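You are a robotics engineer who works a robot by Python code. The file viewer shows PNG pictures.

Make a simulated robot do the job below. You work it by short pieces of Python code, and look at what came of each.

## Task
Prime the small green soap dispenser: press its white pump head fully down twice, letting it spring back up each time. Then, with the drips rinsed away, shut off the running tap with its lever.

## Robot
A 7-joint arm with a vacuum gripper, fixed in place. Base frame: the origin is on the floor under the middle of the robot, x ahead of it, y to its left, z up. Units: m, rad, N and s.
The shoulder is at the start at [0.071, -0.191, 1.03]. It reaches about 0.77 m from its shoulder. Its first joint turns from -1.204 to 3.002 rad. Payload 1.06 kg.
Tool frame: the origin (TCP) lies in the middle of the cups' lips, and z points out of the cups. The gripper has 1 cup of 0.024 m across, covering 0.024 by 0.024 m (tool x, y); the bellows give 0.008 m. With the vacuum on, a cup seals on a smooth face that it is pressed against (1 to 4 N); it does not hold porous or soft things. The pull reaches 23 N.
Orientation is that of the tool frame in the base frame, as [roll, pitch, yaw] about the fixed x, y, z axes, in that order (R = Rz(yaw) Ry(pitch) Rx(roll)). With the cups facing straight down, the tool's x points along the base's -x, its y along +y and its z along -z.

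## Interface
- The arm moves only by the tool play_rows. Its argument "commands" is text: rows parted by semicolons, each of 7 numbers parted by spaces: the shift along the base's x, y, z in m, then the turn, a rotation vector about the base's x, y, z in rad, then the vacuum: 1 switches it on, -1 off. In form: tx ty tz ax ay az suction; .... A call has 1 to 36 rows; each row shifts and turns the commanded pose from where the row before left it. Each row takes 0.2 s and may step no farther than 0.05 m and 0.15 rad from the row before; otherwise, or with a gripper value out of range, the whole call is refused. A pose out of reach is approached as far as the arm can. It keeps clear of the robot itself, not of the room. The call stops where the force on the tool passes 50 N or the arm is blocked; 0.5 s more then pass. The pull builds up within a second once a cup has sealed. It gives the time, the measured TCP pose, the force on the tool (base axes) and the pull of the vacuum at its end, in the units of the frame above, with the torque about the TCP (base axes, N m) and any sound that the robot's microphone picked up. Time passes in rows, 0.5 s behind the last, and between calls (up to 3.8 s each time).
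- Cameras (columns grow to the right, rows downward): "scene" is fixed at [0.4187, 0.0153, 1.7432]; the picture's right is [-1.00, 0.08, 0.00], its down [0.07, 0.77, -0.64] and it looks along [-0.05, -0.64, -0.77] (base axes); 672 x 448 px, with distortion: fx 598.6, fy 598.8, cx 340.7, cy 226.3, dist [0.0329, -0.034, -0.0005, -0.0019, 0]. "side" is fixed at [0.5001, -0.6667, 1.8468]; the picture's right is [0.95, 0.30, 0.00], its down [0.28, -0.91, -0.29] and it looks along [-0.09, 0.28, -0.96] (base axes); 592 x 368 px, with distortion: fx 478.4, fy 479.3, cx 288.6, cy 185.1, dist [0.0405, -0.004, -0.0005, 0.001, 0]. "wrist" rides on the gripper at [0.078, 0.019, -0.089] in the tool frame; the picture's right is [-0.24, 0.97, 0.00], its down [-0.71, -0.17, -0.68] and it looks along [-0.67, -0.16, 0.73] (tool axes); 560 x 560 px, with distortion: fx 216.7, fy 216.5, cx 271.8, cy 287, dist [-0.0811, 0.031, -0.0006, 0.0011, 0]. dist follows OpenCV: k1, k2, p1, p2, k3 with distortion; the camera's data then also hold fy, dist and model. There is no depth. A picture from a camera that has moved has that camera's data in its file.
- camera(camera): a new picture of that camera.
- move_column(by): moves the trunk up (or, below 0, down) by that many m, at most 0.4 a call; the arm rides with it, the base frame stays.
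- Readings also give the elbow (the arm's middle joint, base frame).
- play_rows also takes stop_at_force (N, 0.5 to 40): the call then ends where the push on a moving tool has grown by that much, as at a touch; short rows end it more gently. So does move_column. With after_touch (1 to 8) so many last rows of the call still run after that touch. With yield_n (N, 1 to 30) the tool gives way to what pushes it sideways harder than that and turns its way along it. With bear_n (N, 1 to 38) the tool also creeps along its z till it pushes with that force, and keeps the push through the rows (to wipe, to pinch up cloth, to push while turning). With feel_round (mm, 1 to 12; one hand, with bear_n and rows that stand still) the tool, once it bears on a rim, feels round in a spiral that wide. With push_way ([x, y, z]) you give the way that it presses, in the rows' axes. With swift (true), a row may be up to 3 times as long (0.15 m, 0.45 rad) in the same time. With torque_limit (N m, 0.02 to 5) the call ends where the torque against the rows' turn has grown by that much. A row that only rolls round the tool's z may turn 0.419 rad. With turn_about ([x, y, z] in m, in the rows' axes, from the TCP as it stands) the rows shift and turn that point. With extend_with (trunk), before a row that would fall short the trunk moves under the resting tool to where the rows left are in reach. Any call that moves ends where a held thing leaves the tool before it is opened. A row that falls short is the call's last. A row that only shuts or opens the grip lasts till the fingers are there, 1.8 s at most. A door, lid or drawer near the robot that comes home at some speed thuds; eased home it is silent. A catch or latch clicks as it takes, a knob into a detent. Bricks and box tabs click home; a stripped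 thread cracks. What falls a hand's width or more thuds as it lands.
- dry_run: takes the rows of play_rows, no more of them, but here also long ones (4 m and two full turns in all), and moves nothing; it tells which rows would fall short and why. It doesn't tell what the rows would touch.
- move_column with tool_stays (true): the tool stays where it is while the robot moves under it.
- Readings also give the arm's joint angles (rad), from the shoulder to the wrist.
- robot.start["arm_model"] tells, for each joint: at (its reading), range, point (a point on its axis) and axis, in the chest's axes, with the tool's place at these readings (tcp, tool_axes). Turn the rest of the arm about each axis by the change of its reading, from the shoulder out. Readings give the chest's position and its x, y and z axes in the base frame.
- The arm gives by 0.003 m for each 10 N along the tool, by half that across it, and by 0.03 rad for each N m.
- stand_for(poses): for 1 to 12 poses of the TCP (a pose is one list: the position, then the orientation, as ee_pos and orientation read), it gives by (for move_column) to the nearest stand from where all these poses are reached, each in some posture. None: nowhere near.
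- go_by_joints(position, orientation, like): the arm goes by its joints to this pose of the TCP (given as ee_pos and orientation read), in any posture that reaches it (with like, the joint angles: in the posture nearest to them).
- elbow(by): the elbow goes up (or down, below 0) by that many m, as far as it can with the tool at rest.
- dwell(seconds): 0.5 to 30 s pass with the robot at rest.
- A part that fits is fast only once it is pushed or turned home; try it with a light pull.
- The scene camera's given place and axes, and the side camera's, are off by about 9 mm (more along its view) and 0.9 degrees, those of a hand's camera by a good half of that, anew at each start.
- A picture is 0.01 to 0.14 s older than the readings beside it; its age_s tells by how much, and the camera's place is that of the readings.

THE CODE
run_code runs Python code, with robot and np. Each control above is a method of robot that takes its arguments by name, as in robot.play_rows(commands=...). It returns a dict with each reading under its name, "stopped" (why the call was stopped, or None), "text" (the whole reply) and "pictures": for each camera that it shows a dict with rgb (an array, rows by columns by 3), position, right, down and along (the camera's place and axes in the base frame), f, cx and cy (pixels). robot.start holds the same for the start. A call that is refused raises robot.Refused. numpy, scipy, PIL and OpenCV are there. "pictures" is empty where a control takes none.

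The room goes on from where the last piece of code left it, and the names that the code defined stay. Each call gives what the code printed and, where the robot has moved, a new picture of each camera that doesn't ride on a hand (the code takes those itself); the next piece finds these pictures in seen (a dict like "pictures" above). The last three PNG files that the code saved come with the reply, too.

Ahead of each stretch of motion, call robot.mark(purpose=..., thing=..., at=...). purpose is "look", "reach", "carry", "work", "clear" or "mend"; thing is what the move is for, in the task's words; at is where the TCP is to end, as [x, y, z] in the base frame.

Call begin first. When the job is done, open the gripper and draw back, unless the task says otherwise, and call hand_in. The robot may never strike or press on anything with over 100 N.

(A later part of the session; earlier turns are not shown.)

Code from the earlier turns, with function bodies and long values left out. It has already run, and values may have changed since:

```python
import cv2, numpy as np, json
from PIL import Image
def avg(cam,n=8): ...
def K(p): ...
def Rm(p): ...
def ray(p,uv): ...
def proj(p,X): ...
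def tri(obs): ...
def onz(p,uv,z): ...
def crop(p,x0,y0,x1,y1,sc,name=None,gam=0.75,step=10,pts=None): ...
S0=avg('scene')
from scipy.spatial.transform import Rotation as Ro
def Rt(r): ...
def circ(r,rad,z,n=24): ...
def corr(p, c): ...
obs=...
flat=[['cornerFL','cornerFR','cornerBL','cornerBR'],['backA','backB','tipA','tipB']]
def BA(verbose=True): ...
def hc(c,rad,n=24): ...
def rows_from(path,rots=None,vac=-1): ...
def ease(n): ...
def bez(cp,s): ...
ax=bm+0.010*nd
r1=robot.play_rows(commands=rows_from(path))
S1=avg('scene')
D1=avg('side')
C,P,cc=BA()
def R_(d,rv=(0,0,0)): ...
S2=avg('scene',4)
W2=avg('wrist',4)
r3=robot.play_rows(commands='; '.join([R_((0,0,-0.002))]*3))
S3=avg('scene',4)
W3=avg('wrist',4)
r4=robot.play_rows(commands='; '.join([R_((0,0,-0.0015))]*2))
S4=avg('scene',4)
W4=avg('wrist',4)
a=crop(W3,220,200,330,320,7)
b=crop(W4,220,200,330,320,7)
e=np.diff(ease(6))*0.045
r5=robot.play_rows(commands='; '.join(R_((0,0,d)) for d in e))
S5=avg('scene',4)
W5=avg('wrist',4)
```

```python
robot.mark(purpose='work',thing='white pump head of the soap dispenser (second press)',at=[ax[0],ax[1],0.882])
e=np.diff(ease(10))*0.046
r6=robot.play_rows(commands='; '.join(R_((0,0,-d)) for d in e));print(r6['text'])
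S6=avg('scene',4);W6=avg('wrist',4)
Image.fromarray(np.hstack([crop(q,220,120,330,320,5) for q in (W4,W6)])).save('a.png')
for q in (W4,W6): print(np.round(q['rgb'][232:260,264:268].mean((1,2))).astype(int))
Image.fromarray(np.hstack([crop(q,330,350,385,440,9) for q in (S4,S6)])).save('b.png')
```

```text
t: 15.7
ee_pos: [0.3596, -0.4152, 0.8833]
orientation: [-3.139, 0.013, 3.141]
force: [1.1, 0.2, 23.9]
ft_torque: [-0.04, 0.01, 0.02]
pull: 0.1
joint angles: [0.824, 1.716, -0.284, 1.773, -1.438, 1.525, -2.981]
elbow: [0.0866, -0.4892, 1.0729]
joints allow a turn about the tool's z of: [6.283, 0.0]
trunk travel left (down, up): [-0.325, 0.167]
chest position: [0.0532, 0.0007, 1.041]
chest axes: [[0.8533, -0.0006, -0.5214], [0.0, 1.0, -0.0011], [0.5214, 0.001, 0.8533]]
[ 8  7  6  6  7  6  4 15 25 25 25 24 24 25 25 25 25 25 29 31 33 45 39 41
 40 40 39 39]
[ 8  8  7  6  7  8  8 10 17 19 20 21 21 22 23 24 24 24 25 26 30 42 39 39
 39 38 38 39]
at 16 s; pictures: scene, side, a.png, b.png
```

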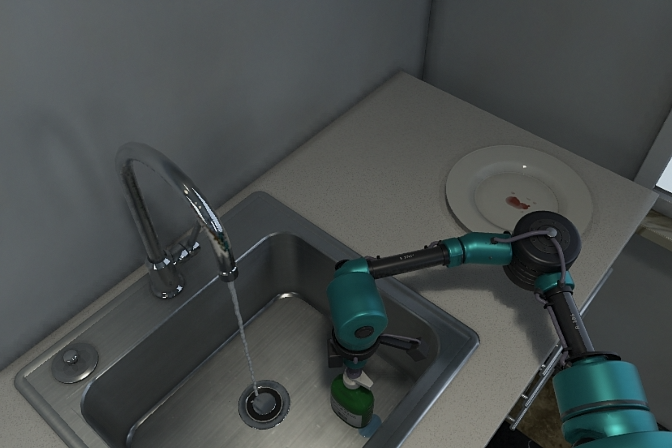

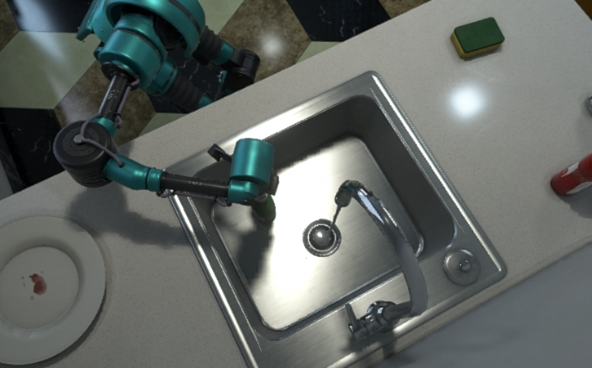

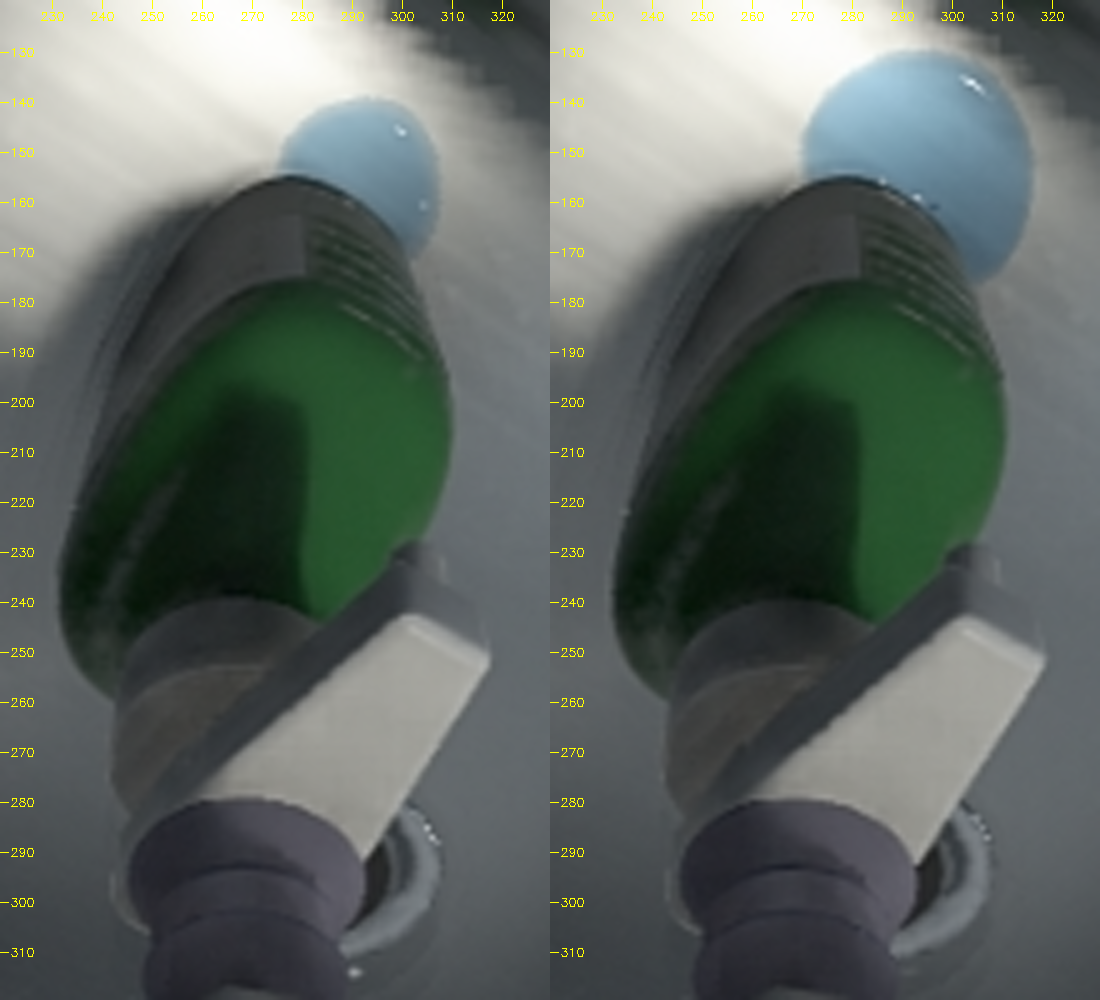

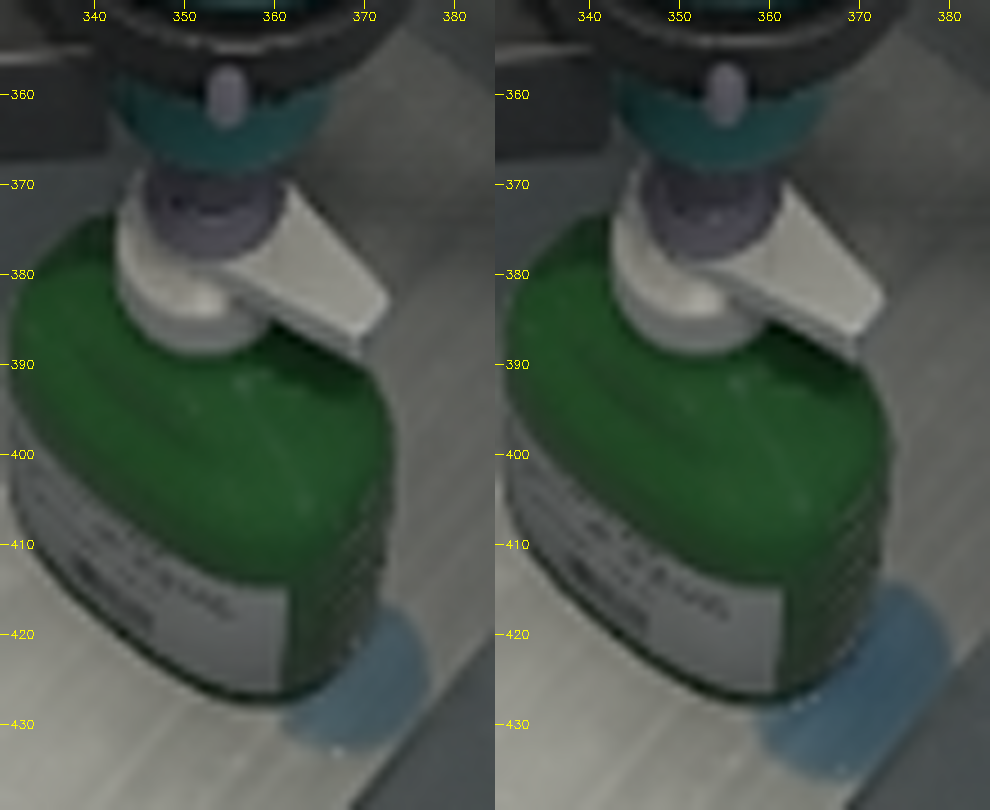

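```python
am=robot.start['arm_model']
def fk(q,r):
    Rc=np.array(r['chest axes']).T;pc=np.array(r['chest position'])
    T=np.eye(4);pts_=[];axs=[]
    for i in range(7):
        p=np.array(am['point'][i]);a=np.array(am['axis'][i]);a=a/np.linalg.norm(a)
        pts_.append(pc+Rc@(T[:3,:3]@p+T[:3,3]));axs.append(Rc@T[:3,:3]@a)
        R=Ro.from_rotvec(a*(q[i]-am['at'][i])).as_matrix();M=np.eye(4);M[:3,:3]=R;M[:3,3]=p-R@p;T=T@M
    tcp=pc+Rc@(T[:3,:3]@np.array(am['tcp'])+T[:3,3]);Rt_=Rc@T[:3,:3]@np.array(am['tool_axes']).T
    return tcp,Rt_,np.array(pts_),np.array(axs)
t,R,pp,aa=fk(r6['joint angles'],r6);print(t,r6['ee_pos'],R,pp,aa)
def ik(q,p,Rg,r):
    q=np.array(q,float)
    for it in range(60):
        t,R,pp,aa=fk(q,r)
        e=np.r_[p-t,Ro.from_matrix(Rg@R.T).as_rotvec()]
        J=np.vstack([np.cross(aa,t-pp).T,aa.T])
        q+=J.T@np.linalg.solve(J@J.T+1e-5*np.eye(6),e)
        if np.linalg.norm(e)<1e-5:break
    return q
obs['hub']={'S0':(191.5,247,1.5),'D0':(357.5,329,1.5),'W1':(175.5,436,1.5),'W0':(185,364,1.5)}
C,P,cc=BA(False)
U=np.array([np.cos(np.radians(44.6)),np.sin(np.radians(44.6)),0]);V=np.array([U[1],-U[0],0]);Z=np.array([0,0,1.])
def uvz(X): d=np.array(X)-P['tapbase'];return np.array([d@U,d@V,X[2]])
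for k in('hub','levroot','levtip','outlet'):print(k,P[k],uvz(P[k]))
# wrist housing extent seen by the side camera at the hover pose
t,R,pp,aa=fk(r1['joint angles'],r1)
D1c=corr(D1,C['D'])
X=[pp[5]+aa[5]*s+0.035*np.array([dx,0,0]) for s in(-0.06,-0.03,0,0.03,0.06,0.09) for dx in(-1,0,1)]
crop(D1,190,100,300,230,7,'a.png',pts=proj(D1c,X))
crop(S1,300,210,450,370,6,'b.png',pts=proj(corr(S1,C['S']),X))
```

```text
[ 0.3592 -0.4158  0.8841] [0.3596, -0.4152, 0.8833] [[-0.9999  0.0007  0.0124]
 [ 0.0007  1.     -0.0021]
 [-0.0124 -0.002  -0.9999]] [[ 0.0703 -0.1237  1.0307]
 [ 0.0703 -0.1907  1.0308]
 [ 0.0667 -0.2802  1.0435]
 [ 0.0871 -0.4902  1.0729]
 [ 0.1797 -0.5041  1.0738]
 [ 0.357  -0.4155  1.0672]
 [ 0.3577 -0.4156  1.0122]] [[ 0.     -1.      0.0011]
 [-0.9623 -0.0003 -0.2719]
 [-0.0393 -0.9893  0.1403]
 [ 0.0114  0.14    0.9901]
 [ 0.9867  0.1589 -0.0338]
 [-0.1592  0.9872 -0.004 ]
 [ 0.0124 -0.0021 -0.9999]]
hub [ 0.6122 -0.6249  0.9639] [-0.0581 -0.0049  0.9639]
levroot [ 0.6083 -0.6224  0.9767] [-0.0591 -0.0094  0.9767]
levtip [ 0.578  -0.5994  1.0579] [-0.0647 -0.0471  1.0579]
outlet [ 0.5209 -0.4509  1.1138] [-0.001  -0.1929  1.1138]
at 16 s; pictures: a.png, b.png
```

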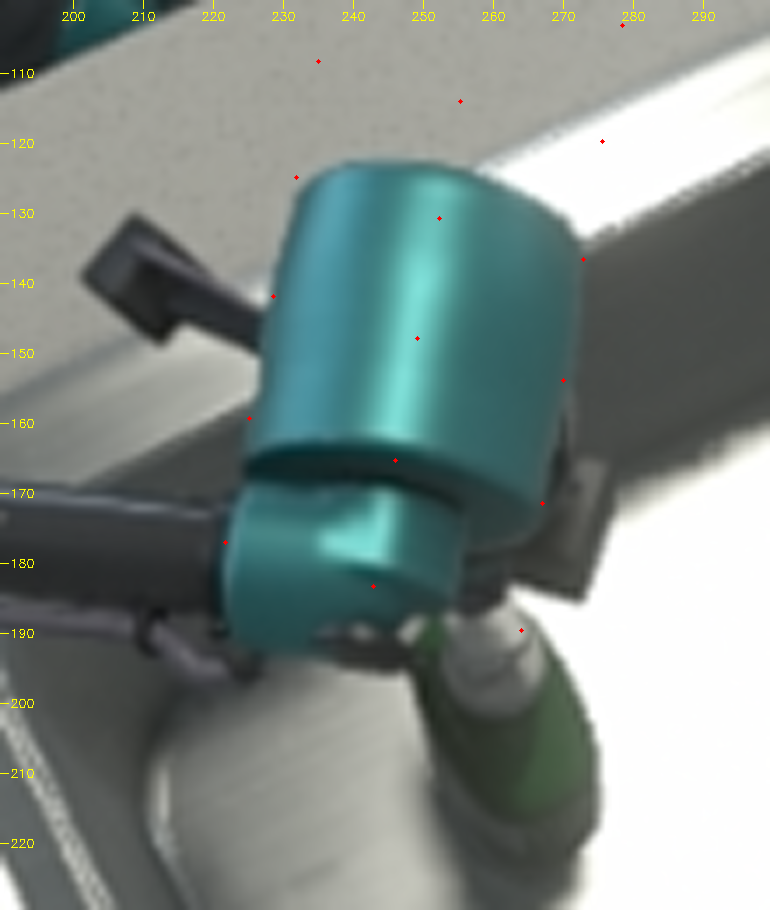

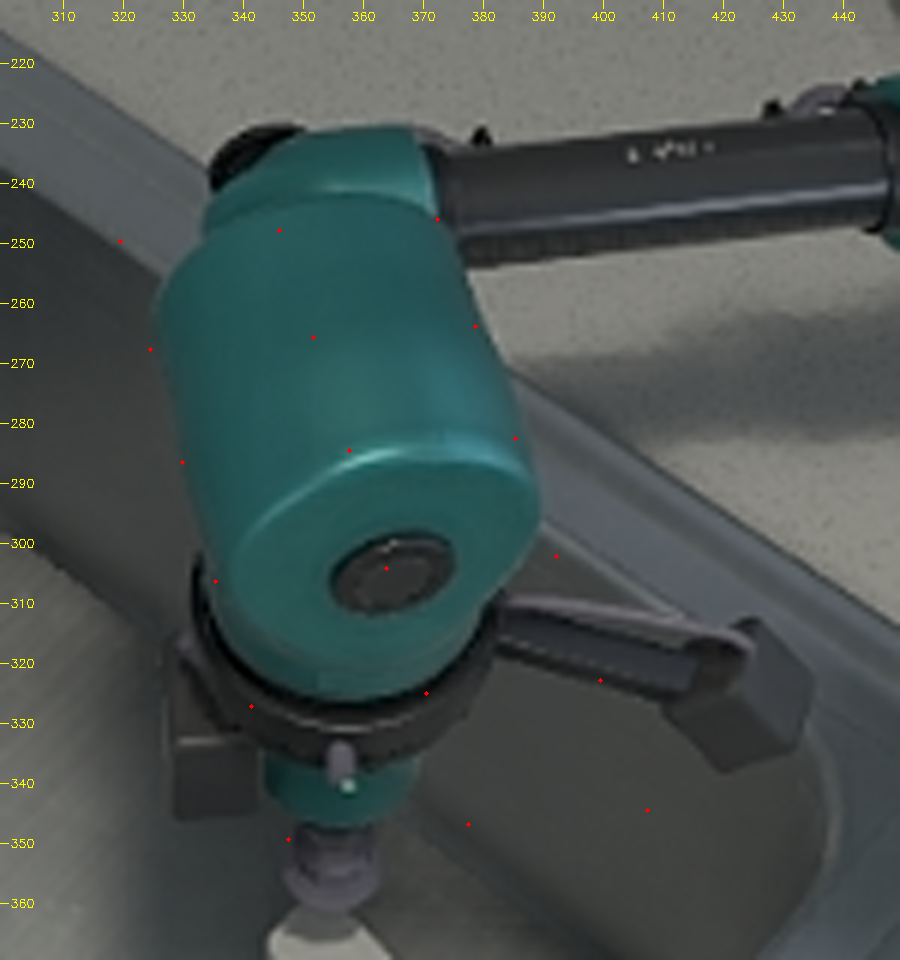

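```python
def Rtool(az,pit,roll=0):
    az,pit=np.radians([az,pit])
    z=np.array([np.cos(az)*np.cos(pit),np.sin(az)*np.cos(pit),-np.sin(pit)]);y=np.array([-np.sin(az),np.cos(az),0]);x=np.cross(y,z)
    return Ro.from_matrix(np.c_[x,y,z])*Ro.from_rotvec([0,0,np.radians(roll)])
from scipy.spatial.transform import Slerp
hub=P['hub'].copy()
# spout centre line
tb=P['tapbase'];sp=[tb*[1,1,0]+Z*z for z in np.linspace(0.92,1.17,12)]+[tb*[1,1,0]-V*0.0965*(1-np.cos(a))+Z*(1.17+0.0965*np.sin(a)) for a in np.linspace(0,np.pi,16)]+[tb*[1,1,0]-V*0.193+Z*z for z in np.linspace(0.75,1.17,30)]
sp=np.array(sp)
crop(S0,100,120,300,420,3,'a.png',pts=proj(cc['S0'],sp),step=20)
def clear(q,r):
    t,R,pp,aa=fk(q,r)
    sph=[(pp[5]+aa[5]*s,0.04) for s in(-0.06,-0.03,0,0.015)]+[(t-R[:,2]*s,rad) for s,rad in[(0.0,.012),(.03,.012),(.06,.03),(.09,.035),(.128,.045)]]+[(t+R@[0.085,0.02,-0.095],0.025),(t+R@[-0.035,0,-0.085],0.025)]
    return min(np.linalg.norm(sp-c,axis=1).min()-rad-0.014 for c,rad in sph), min(c[2]-rad for c,rad in sph[-2:])
pc=np.array([0.3597,-0.4159,0.8715])   # commanded pose now (about)
Rc0=Ro.from_euler('xyz',[np.pi,0,np.pi])
def plan(az,pit):
    Rg=Rtool(az,pit);M=Rg.as_matrix()
    def tcp_at(th,r=0.088,gap=0):
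        th=np.radians(th);d=Z*np.cos(th)-V*np.sin(th);n=-V*np.cos(th)-Z*np.sin(th)
        return hub+U*(-0.004)+r*d+0.005*n+0.012*M[:,0]-gap*V
    goal=tcp_at(24,gap=0.03)
    up=pc+[0,0,0.058]
    path=[pc+[0,0,z] for z in(0,0.004,0.014,0.030)]
    n=14
    s=np.linspace(0,1,n+1);s=0.55*(0.5-0.5*np.cos(np.pi*s))+0.45*np.sin(np.pi*s/2)
    seg=bez([path[-1],path[-1]+[0,0,0.12],goal-V*0.08+U*(-0.02),goal],s)
    path=np.vstack([path,seg[1:]])
    w=np.r_[np.zeros(5),np.clip(0.5*np.linspace(0,1,n)+0.5*ease(n-1),0,1)[1:]]
    rots=Slerp([0,1],Ro.concatenate([Rc0,Rg]))(w)
    return path,rots,tcp_at,Rg
for az,pit in[(-25,20),(-30,15),(-20,20)]:
    path,rots,tcp_at,Rg=plan(az,pit)
    q=r6['joint angles'];print(az,pit,len(path),len(rots),np.linalg.norm(np.diff(path,axis=0),axis=1).round(3))
    for i,(p,R) in enumerate(list(zip(path,rots))+[(tcp_at(th),Rg) for th in(24,12,0,-8)]):
        q=ik(q,p,R.as_matrix(),r6)
        if i%3==0 or i>=len(path)-1: print(i,p,q.round(2),np.round(clear(q,r6),3),fk(q,r6)[2][3])
    cmd=rows_from(list(path)+[tcp_at(th) for th in(24,12,0,-8)],list(rots)+[Rg]*4)
    print(robot.dry_run(commands=cmd)['text'])
```

```text
-25 20 18 18 [0.004 0.01  0.016 0.018 0.022 0.026 0.028 0.03  0.031 0.031 0.03  0.028
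 0.024 0.02  0.015 0.009 0.003]
0 [ 0.3597 -0.4159  0.8715] [ 0.8   1.69 -0.28  1.77 -1.46  1.52 -2.98] [0.092 0.931] [ 0.0901 -0.4911  1.0647]
3 [ 0.3597 -0.4159  0.9015] [ 0.8   1.68 -0.18  1.75 -1.45  1.62 -2.98] [0.092 0.961] [ 0.0904 -0.4908  1.0664]
6 [ 0.3746 -0.4295  0.9632] [ 0.81  1.7  -0.    1.7  -1.45  1.69 -2.98] [0.086 1.021] [ 0.0878 -0.4896  1.0768]
9 [ 0.431  -0.4793  1.011 ] [ 0.68  1.77  0.15  1.53 -1.49  1.44 -3.03] [0.057 1.036] [ 0.0899 -0.4855  1.0978]
12 [ 0.4983 -0.5347  1.028 ] [ 0.5   1.78  0.24  1.39 -1.57  1.02 -2.98] [0.05  1.008] [ 0.1016 -0.4841  1.0995]
15 [ 0.546  -0.5693  1.0309] [ 0.29  1.82  0.29  1.31 -1.7   0.6  -2.77] [0.05  0.973] [ 0.1177 -0.4808  1.1041]
17 [ 0.5563 -0.5758  1.031 ] [ 0.26  1.83  0.28  1.33 -1.91  0.48 -2.51] [0.047 0.959] [ 0.1211 -0.4797  1.1059]
18 [ 0.5773 -0.5972  1.031 ] [ 0.05  1.92  0.35  1.14 -1.63  0.35 -2.7 ] [0.051 0.959] [ 0.1473 -0.471   1.1159]
19 [ 0.5894 -0.6094  1.0377] [-0.08  1.94  0.43  1.03 -1.42  0.32 -2.9 ] [0.045 0.965] [ 0.1623 -0.4673  1.1131]
20 [ 0.6022 -0.6224  1.0406] [-0.24  1.96  0.56  0.9  -1.21  0.31 -3.12] [0.039 0.968] [ 0.1793 -0.4635  1.1045]
21 [ 0.6108 -0.6311  1.0405] [-0.36  1.98  0.65  0.81 -1.07  0.31 -3.26] [0.038 0.968] [ 0.1918 -0.4603  1.0965]
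would fall short: row 10, 21 (row 10: joint 7 at its end (1 is at the shoulder); short by 0.011 m and 0.035 rad; another posture of the arm reaches the last pose; with extend_with the robot looks for a place from which the rows are in reach)
-30 15 18 18 [0.004 0.01  0.016 0.018 0.022 0.026 0.029 0.031 0.031 0.031 0.03  0.028
 0.024 0.02  0.015 0.009 0.003]
0 [ 0.3597 -0.4159  0.8715] [ 0.8   1.69 -0.28  1.77 -1.46  1.52 -2.98] [0.092 0.931] [ 0.0901 -0.4911  1.0647]
3 [ 0.3597 -0.4159  0.9015] [ 0.8   1.68 -0.18  1.75 -1.45  1.62 -2.98] [0.092 0.961] [ 0.0904 -0.4908  1.0664]
6 [ 0.3747 -0.4296  0.9632] [ 0.83  1.7  -0.01  1.71 -1.47  1.69 -2.97] [0.087 1.02 ] [ 0.0874 -0.4898  1.0755]
9 [ 0.4316 -0.4794  1.0109] [ 0.72  1.75  0.14  1.56 -1.55  1.44 -2.98] [0.058 1.031] [ 0.0881 -0.4866  1.0933]
12 [ 0.4992 -0.5348  1.0277] [ 0.55  1.76  0.22  1.45 -1.7   1.01 -2.86] [0.048 1.   ] [ 0.0983 -0.4854  1.0949]
15 [ 0.547  -0.5695  1.0306] [ 0.31  1.83  0.28  1.39 -1.97  0.6  -2.47] [0.043 0.963] [ 0.1175 -0.4797  1.1082]
17 [ 0.5573 -0.576   1.0307] [ 0.22  1.83  0.35  1.43 -2.29  0.56 -2.12] [0.035 0.948] [ 0.124  -0.4793  1.1057]
18 [ 0.5784 -0.5974  1.0307] [ 0.05  1.95  0.37  1.24 -2.16  0.41 -2.14] [0.04  0.948] [ 0.1511 -0.4671  1.1247]
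19 [ 0.5904 -0.6096  1.0374] [-0.02  2.02  0.35  1.11 -1.98  0.32 -2.24] [0.044 0.955] [ 0.1682 -0.4582  1.1337]
20 [ 0.6032 -0.6225  1.0403] [-0.13  2.07  0.34  0.96 -1.68  0.22 -2.47] [0.039 0.958] [ 0.1861 -0.4515  1.1324]
21 [ 0.6118 -0.6313  1.0402] [-0.23  2.06  0.42  0.87 -1.46  0.2  -2.71] [0.037 0.958] [ 0.1959 -0.4514  1.1202]
every row is in reach
-20 20 18 18 [0.004 0.01  0.016 0.018 0.022 0.026 0.028 0.03  0.031 0.031 0.03  0.028
 0.024 0.02  0.015 0.009 0.003]
0 [ 0.3597 -0.4159  0.8715] [ 0.8   1.69 -0.28  1.77 -1.46  1.52 -2.98] [0.092 0.931] [ 0.0901 -0.4911  1.0647]
3 [ 0.3597 -0.4159  0.9015] [ 0.8   1.68 -0.18  1.75 -1.45  1.62 -2.98] [0.092 0.961] [ 0.0904 -0.4908  1.0664]
6 [ 0.3745 -0.4295  0.9632] [ 0.82  1.7  -0.01  1.7  -1.45  1.69 -2.99] [0.086 1.021] [ 0.0878 -0.4898  1.0752]
9 [ 0.4309 -0.4795  1.011 ] [ 0.7   1.75  0.15  1.52 -1.48  1.45 -3.06] [0.058 1.036] [ 0.0897 -0.4863  1.0939]
12 [ 0.4982 -0.535   1.028 ] [ 0.51  1.76  0.24  1.36 -1.52  1.02 -3.08] [0.053 1.008] [ 0.1006 -0.4856  1.0929]
15 [ 0.5458 -0.5696  1.0309] [ 0.29  1.78  0.3   1.28 -1.54  0.58 -2.99] [0.058 0.974] [ 0.1146 -0.484   1.0925]
17 [ 0.5561 -0.5762  1.031 ] [ 0.27  1.78  0.28  1.29 -1.67  0.42 -2.82] [0.057 0.959] [ 0.1163 -0.484   1.0909]
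18 [ 0.5772 -0.5975  1.031 ] [ 0.    1.85  0.4   1.11 -1.32  0.31 -3.1 ] [0.055 0.959] [ 0.1421 -0.4771  1.0984]
19 [ 0.5892 -0.6097  1.0377] [-0.15  1.88  0.52  1.   -1.12  0.31 -3.29] [0.045 0.965] [ 0.1579 -0.4733  1.0959]
20 [ 0.602  -0.6227  1.0406] [-0.33  1.92  0.65  0.89 -0.92  0.31 -3.48] [0.04  0.968] [ 0.1761 -0.4683  1.0898]
21 [ 0.6106 -0.6315  1.0405] [-0.44  1.95  0.74  0.8  -0.8   0.33 -3.6 ] [0.038 0.968] [ 0.1897 -0.464   1.0839]
would fall short: row 8, 10, 11, 20, 21 (row 8: joint 7 at its end (1 is at the shoulder); short by 0.012 m and 0.035 rad; another posture of the arm reaches the last pose; with extend_with the robot looks for a place from which the rows are in reach)
at 16 s; pictures: scene, side, a.png
```

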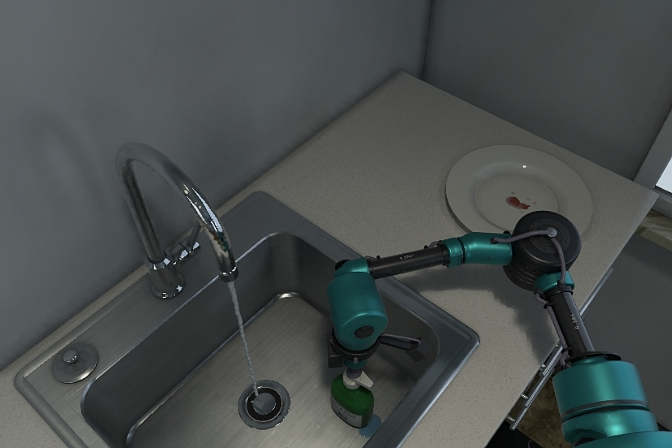

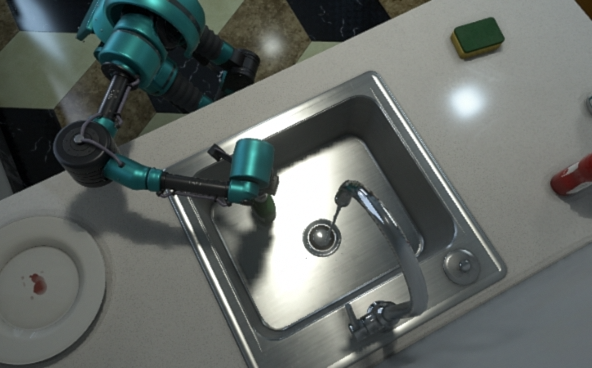

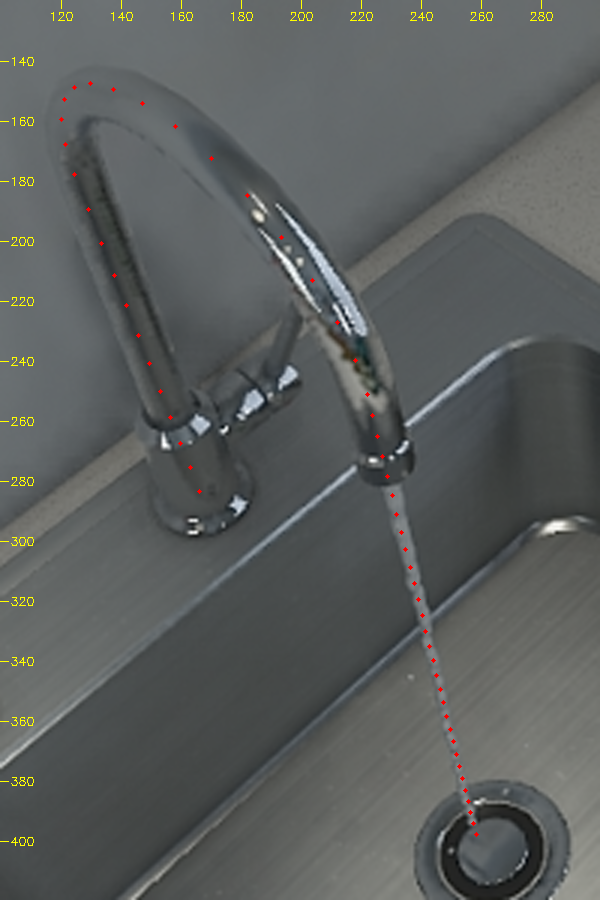

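```python
def plan2(az,pit,roll):
    path,rots,_,_=plan(az,pit)
    Rg=Rtool(az,pit,roll);M0=Rtool(az,pit).as_matrix()
    def tcp_at(th,r=0.088,gap=0):
        th=np.radians(th);d=Z*np.cos(th)-V*np.sin(th);n=-V*np.cos(th)-Z*np.sin(th)
        return hub+U*(-0.004)+r*d+0.005*n+0.012*M0[:,0]-gap*V
    n=14
    w=np.r_[np.zeros(5),np.clip(0.5*np.linspace(0,1,n)+0.5*ease(n-1),0,1)[1:]]
    wy=np.sin(w*np.pi/2)
    rots=[Rtool(az*a,90+(pit-90)*b,roll*a) for a,b in zip(wy,w)]
    return path,rots,tcp_at,Rg
for az,pit,roll in[(-30,25,0),(-30,25,12),(-33,25,5)]:
    path,rots,tcp_at,Rg=plan2(az,pit,roll)
    q=r6['joint angles'];print(az,pit,roll)
    for i,(p,R) in enumerate(list(zip(path,rots))+[(tcp_at(th),Rg) for th in(24,12,0,-8)]):
        q=ik(q,p,R.as_matrix(),r6)
        if i%3==0 or i>=len(path)-1: print(i,p,q.round(2),np.round(clear(q,r6),3))
    cmd=rows_from(list(path)+[tcp_at(th) for th in(24,12,0,-8)],list(rots)+[Rg]*4)
    print(robot.dry_run(commands=cmd)['text'])
```

```text
-30 25 0
0 [ 0.3597 -0.4159  0.8715] [ 0.8   1.69 -0.28  1.77 -1.46  1.52 -2.98] [0.092 0.931]
3 [ 0.3597 -0.4159  0.9015] [ 0.8   1.68 -0.18  1.75 -1.45  1.62 -2.98] [0.092 0.961]
6 [ 0.3744 -0.4293  0.9631] [ 0.8   1.7   0.    1.68 -1.44  1.69 -2.94] [0.085 1.022]
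9 [ 0.4306 -0.4788  1.0112] [ 0.63  1.8   0.17  1.5  -1.45  1.44 -2.9 ] [0.057 1.04 ]
12 [ 0.4978 -0.534   1.0283] [ 0.42  1.87  0.26  1.36 -1.54  1.05 -2.78] [0.046 1.017]
15 [ 0.5453 -0.5685  1.0313] [ 0.24  1.92  0.29  1.29 -1.71  0.7  -2.58] [0.037 0.984]
17 [ 0.5556 -0.575   1.0314] [ 0.22  1.93  0.28  1.31 -1.87  0.58 -2.42] [0.035 0.97 ]
18 [ 0.5767 -0.5964  1.0314] [ 0.03  1.98  0.36  1.12 -1.67  0.48 -2.58] [0.04 0.97]
19 [ 0.5887 -0.6086  1.0381] [-0.08  2.01  0.43  1.   -1.51  0.46 -2.73] [0.041 0.976]
20 [ 0.6015 -0.6216  1.0411] [-0.22  2.04  0.52  0.87 -1.34  0.44 -2.9 ] [0.04  0.979]
21 [ 0.6101 -0.6303  1.0409] [-0.32  2.05  0.59  0.77 -1.23  0.44 -3.02] [0.038 0.979]
every row is in reach
-30 25 12
0 [ 0.3597 -0.4159  0.8715] [ 0.8   1.69 -0.28  1.77 -1.46  1.52 -2.98] [0.092 0.931]
3 [ 0.3597 -0.4159  0.9015] [ 0.8   1.68 -0.18  1.75 -1.45  1.62 -2.98] [0.092 0.961]
6 [ 0.3744 -0.4293  0.9631] [ 0.8   1.7   0.    1.68 -1.43  1.69 -2.91] [0.085 1.022]
9 [ 0.4306 -0.4788  1.0112] [ 0.63  1.8   0.16  1.5  -1.44  1.44 -2.79] [0.06  1.041]
12 [ 0.4978 -0.534   1.0283] [ 0.42  1.87  0.25  1.36 -1.54  1.05 -2.6 ] [0.046 1.02 ]
15 [ 0.5453 -0.5685  1.0313] [ 0.24  1.93  0.29  1.29 -1.7   0.7  -2.37] [0.03  0.989]
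17 [ 0.5556 -0.575   1.0314] [ 0.22  1.93  0.28  1.31 -1.87  0.58 -2.21] [0.022 0.975]
18 [ 0.5767 -0.5964  1.0314] [ 0.03  1.98  0.36  1.12 -1.66  0.48 -2.37] [0.023 0.975]
19 [ 0.5887 -0.6086  1.0381] [-0.08  2.01  0.43  1.   -1.51  0.46 -2.52] [0.03  0.982]
20 [ 0.6015 -0.6216  1.0411] [-0.22  2.04  0.52  0.87 -1.34  0.44 -2.69] [0.04  0.985]
21 [ 0.6101 -0.6303  1.0409] [-0.32  2.05  0.59  0.77 -1.23  0.44 -2.81] [0.038 0.984]
every row is in reach
-33 25 5
0 [ 0.3597 -0.4159  0.8715] [ 0.8   1.69 -0.28  1.77 -1.46  1.52 -2.98] [0.092 0.931]
3 [ 0.3597 -0.4159  0.9015] [ 0.8   1.68 -0.18  1.75 -1.45  1.62 -2.98] [0.092 0.961]
6 [ 0.3744 -0.4293  0.9631] [ 0.8   1.7   0.    1.69 -1.44  1.69 -2.92] [0.085 1.022]
9 [ 0.4307 -0.4787  1.0112] [ 0.63  1.81  0.17  1.51 -1.45  1.44 -2.82] [0.058 1.041]
12 [ 0.4979 -0.5338  1.0283] [ 0.41  1.89  0.25  1.37 -1.56  1.05 -2.64] [0.044 1.018]
15 [ 0.5454 -0.5683  1.0313] [ 0.23  1.96  0.28  1.3  -1.75  0.72 -2.39] [0.031 0.986]
17 [ 0.5557 -0.5748  1.0314] [ 0.2   1.97  0.27  1.32 -1.93  0.62 -2.21] [0.025 0.971]
18 [ 0.5768 -0.5962  1.0314] [ 0.03  2.02  0.35  1.13 -1.76  0.52 -2.35] [0.026 0.971]
19 [ 0.5888 -0.6084  1.0381] [-0.07  2.04  0.41  1.01 -1.61  0.49 -2.5 ] [0.033 0.978]
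20 [ 0.6016 -0.6213  1.0411] [-0.2   2.07  0.49  0.87 -1.45  0.46 -2.66] [0.033 0.981]
21 [ 0.6103 -0.6301  1.0409] [-0.3   2.08  0.56  0.78 -1.34  0.45 -2.78] [0.034 0.981]
every row is in reach
at 16 s; pictures: scene, side
```

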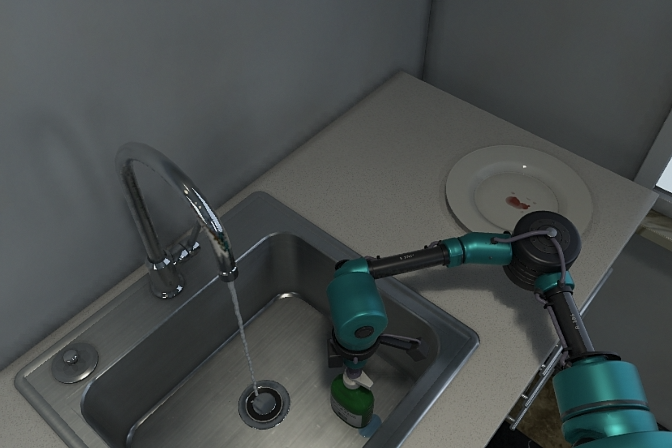

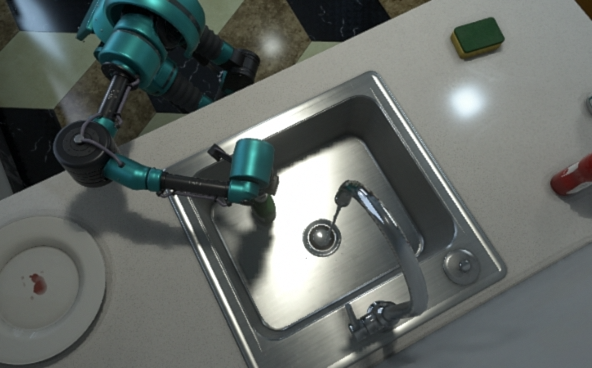

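```python
_,_,tcp_at,Rg=plan2(-30,25,3)
lift=0.052
robot.mark(purpose='clear',thing='white pump head of the soap dispenser (let it spring back)',at=(pc+[0,0,lift]).tolist())
r7=robot.play_rows(commands='; '.join(R_((0,0,d)) for d in np.diff(ease(5))*lift));print(r7['text'])
ps=pc+[0,0,lift];goal=tcp_at(24,gap=0.03)
n=14;s=ease(n)*0.7+0.3*np.linspace(0,1,n+1)
path=bez([ps,ps+[0,0,0.09],goal-V*0.08+U*(-0.02),goal],s)
w=0.4*np.linspace(0,1,n+1)+0.6*ease(n);wy=np.sin(w*np.pi/2)
rots=[Rtool(-30*a,90-65*b,3*a) for a,b in zip(wy,w)]
cmd=rows_from(path,rots)
q=r7['joint angles'];cl=[]
for p,R in zip(path,rots):
    q=ik(q,p,R.as_matrix(),r7);cl.append(clear(q,r7)[0])
dr=robot.dry_run(commands=cmd)['text'];print(dr,np.round(cl,3))
if dr.startswith('every row') and min(cl)>0.025:
    robot.mark(purpose='reach',thing='tap lever',at=goal.tolist())
    r8=robot.play_rows(commands=cmd);print(r8['text'],goal)
    S8=avg('scene');D8=avg('side');W8=avg('wrist')
    crop(W8,0,0,560,560,2,'a.png',step=40)
    crop(W8,210,170,330,310,8,'b.png',pts=proj(corr(W8,C['W']),[P[k] for k in('hub','levroot','levtip')]))
    Image.fromarray(np.hstack([crop(q,330,350,385,440,9) for q in (S0,S6,S8)])).save('c.png')
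```

```text
t: 17.8
ee_pos: [0.3595, -0.4158, 0.9245]
orientation: [3.141, 0.0, 3.14]
force: [-0.3, 0.2, 1.2]
ft_torque: [-0.01, 0.0, 0.03]
pull: 0.1
joint angles: [0.775, 1.73, -0.113, 1.747, -1.398, 1.653, -2.985]
elbow: [0.0901, -0.4915, 1.0772]
joints allow a turn about the tool's z of: [6.283, 0.0]
trunk travel left (down, up): [-0.325, 0.167]
chest position: [0.0539, -0.0003, 1.0391]
chest axes: [[0.8527, 0.0, -0.5223], [0.0, 1.0, 0.0], [0.5223, 0.0, 0.8527]]
every row is in reach [0.092 0.095 0.097 0.095 0.09  0.082 0.073 0.064 0.056 0.049 0.045 0.043
 0.04  0.037 0.034]
t: 21.3
ee_pos: [0.5564, -0.5764, 1.0323]
orientation: [3.03, 1.13, 2.496]
force: [1.1, 0.5, 0.2]
ft_torque: [-0.01, 0.02, -0.02]
pull: 0.1
joint angles: [0.225, 1.929, 0.279, 1.307, -1.861, 0.588, -2.375]
elbow: [0.1312, -0.4716, 1.1283]
joints allow a turn about the tool's z of: [5.411, -0.698]
trunk travel left (down, up): [-0.325, 0.167]
chest position: [0.0538, -0.0003, 1.0391]
chest axes: [[0.8528, 0.0, -0.5222], [0.0, 1.0, 0.0], [0.5222, 0.0, 0.8528]] [ 0.5556 -0.575   1.0314]
at 21 s; pictures: scene, side, a.png, b.png, c.png
```

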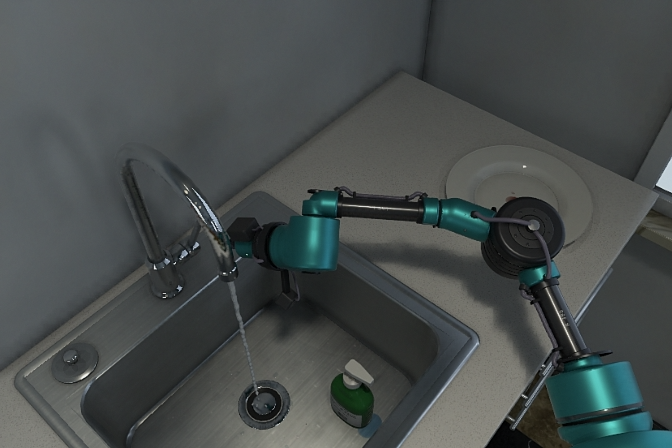

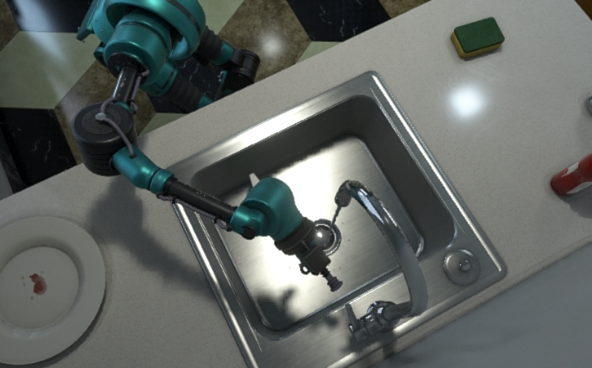

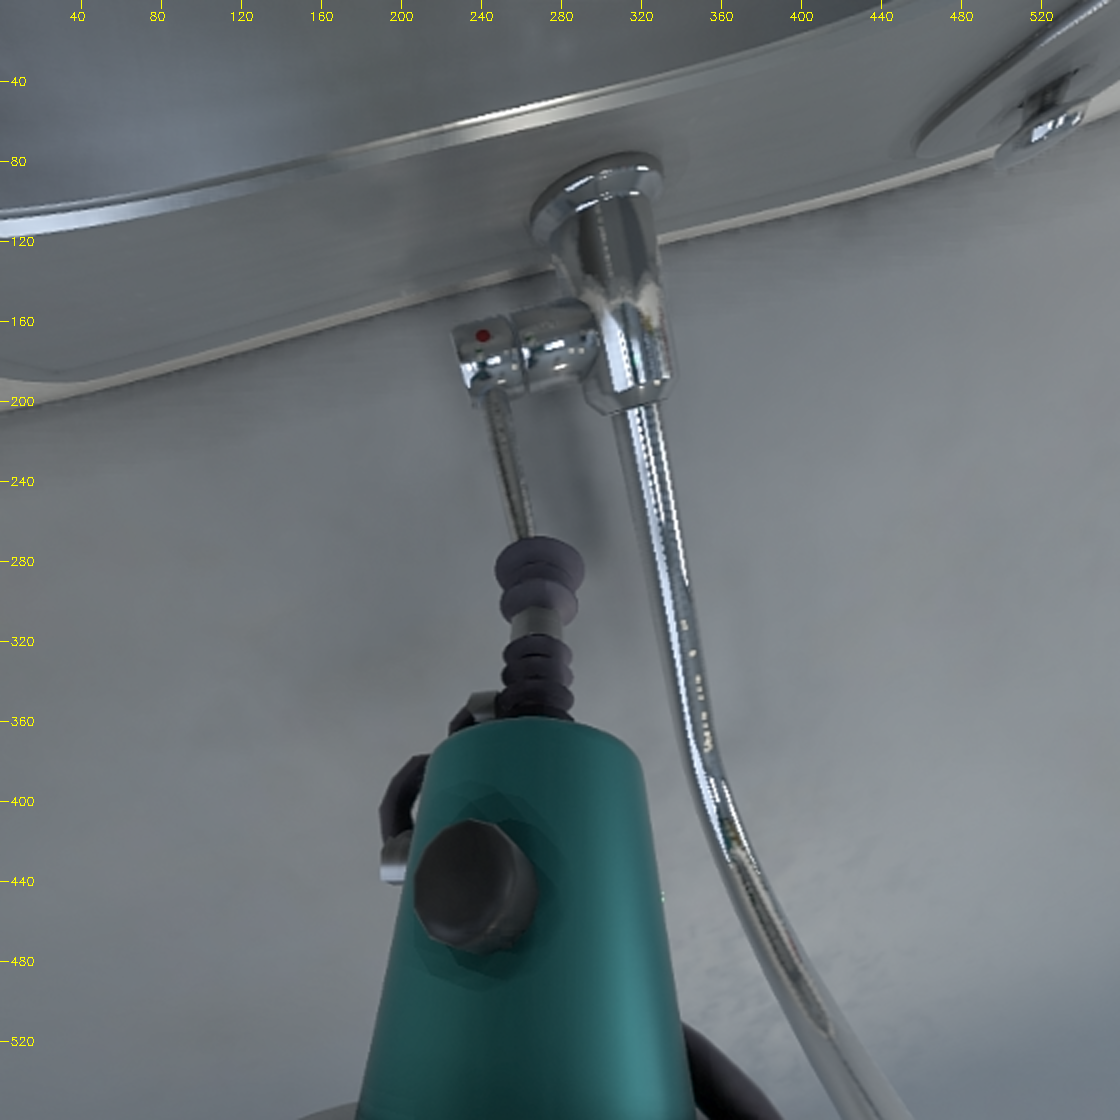

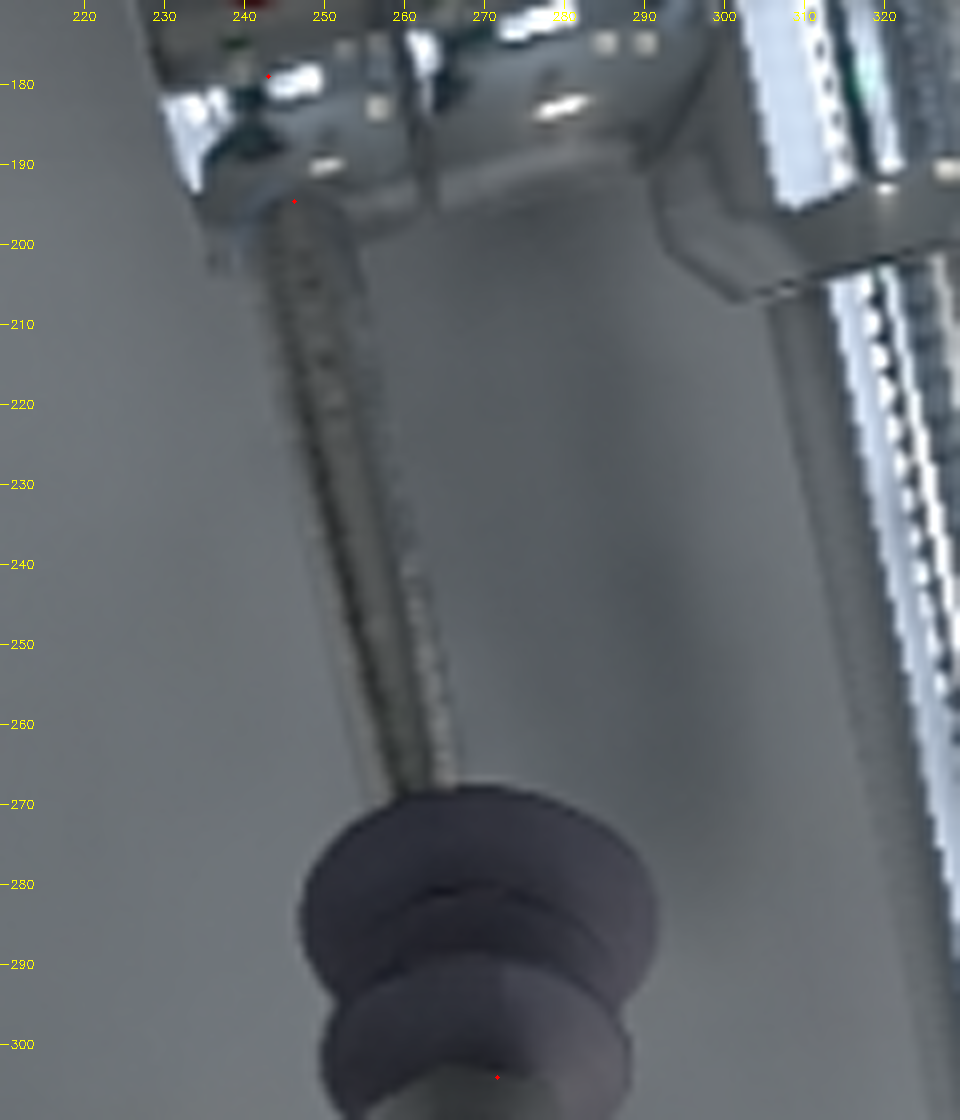

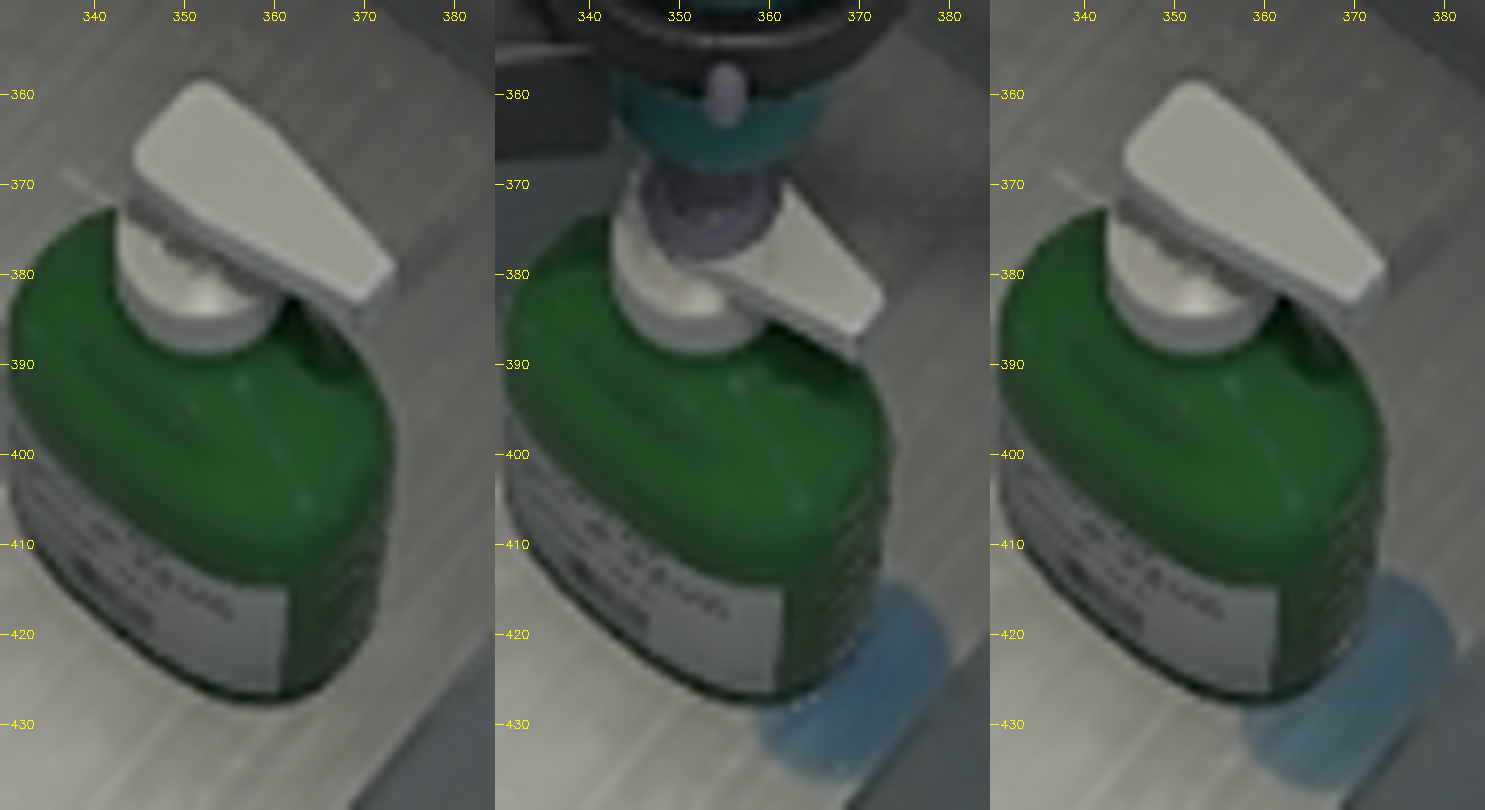

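```python
r9=robot.dwell(seconds=10);print(r9['text'])
S9=avg('scene');D9=avg('side')
Image.fromarray(np.hstack([crop(q,330,380,395,445,9) for q in (S8,S9)])).save('a.png')
def blue(q):
    a=q['rgb'][400:445,350:395];return int(((a[...,2]-a[...,0])>12).sum()),a[425-400,372-350]
print([blue(q) for q in(S0,S4,S5,S6,S8,S9)])
crop(D9,300,250,400,350,9,'b.png',pts=proj(corr(D9,C['D']),np.vstack([circ(r9,0.012,0),P['hub'],P['levtip']])))
```

```text
t: 31.3
ee_pos: [0.5563, -0.5764, 1.0321]
orientation: [3.032, 1.13, 2.496]
force: [0.8, -0.2, 0.8]
mean force: [0.07, 0.01, 0.0]
ft_torque: [0.0, 0.01, 0.02]
pull: 0.0
joint angles: [0.225, 1.929, 0.279, 1.307, -1.862, 0.59, -2.377]
elbow: [0.1312, -0.4716, 1.1283]
trunk travel left (down, up): [-0.325, 0.167]
chest position: [0.0539, -0.0003, 1.0391]
chest axes: [[0.8527, 0.0, -0.5223], [0.0, 1.0, 0.0], [0.5223, 0.0, 0.8527]]
[(0, array([84.375, 85.625, 79.125])), (136, array([44.25, 61.5 , 69.  ])), (136, array([44.5 , 61.75, 69.5 ])), (263, array([32.75, 53.75, 67.  ])), (289, array([41.625, 60.125, 69.75 ])), (288, array([42.  , 60.5 , 69.75]))]
at 31 s; pictures: scene, side, a.png, b.png
```

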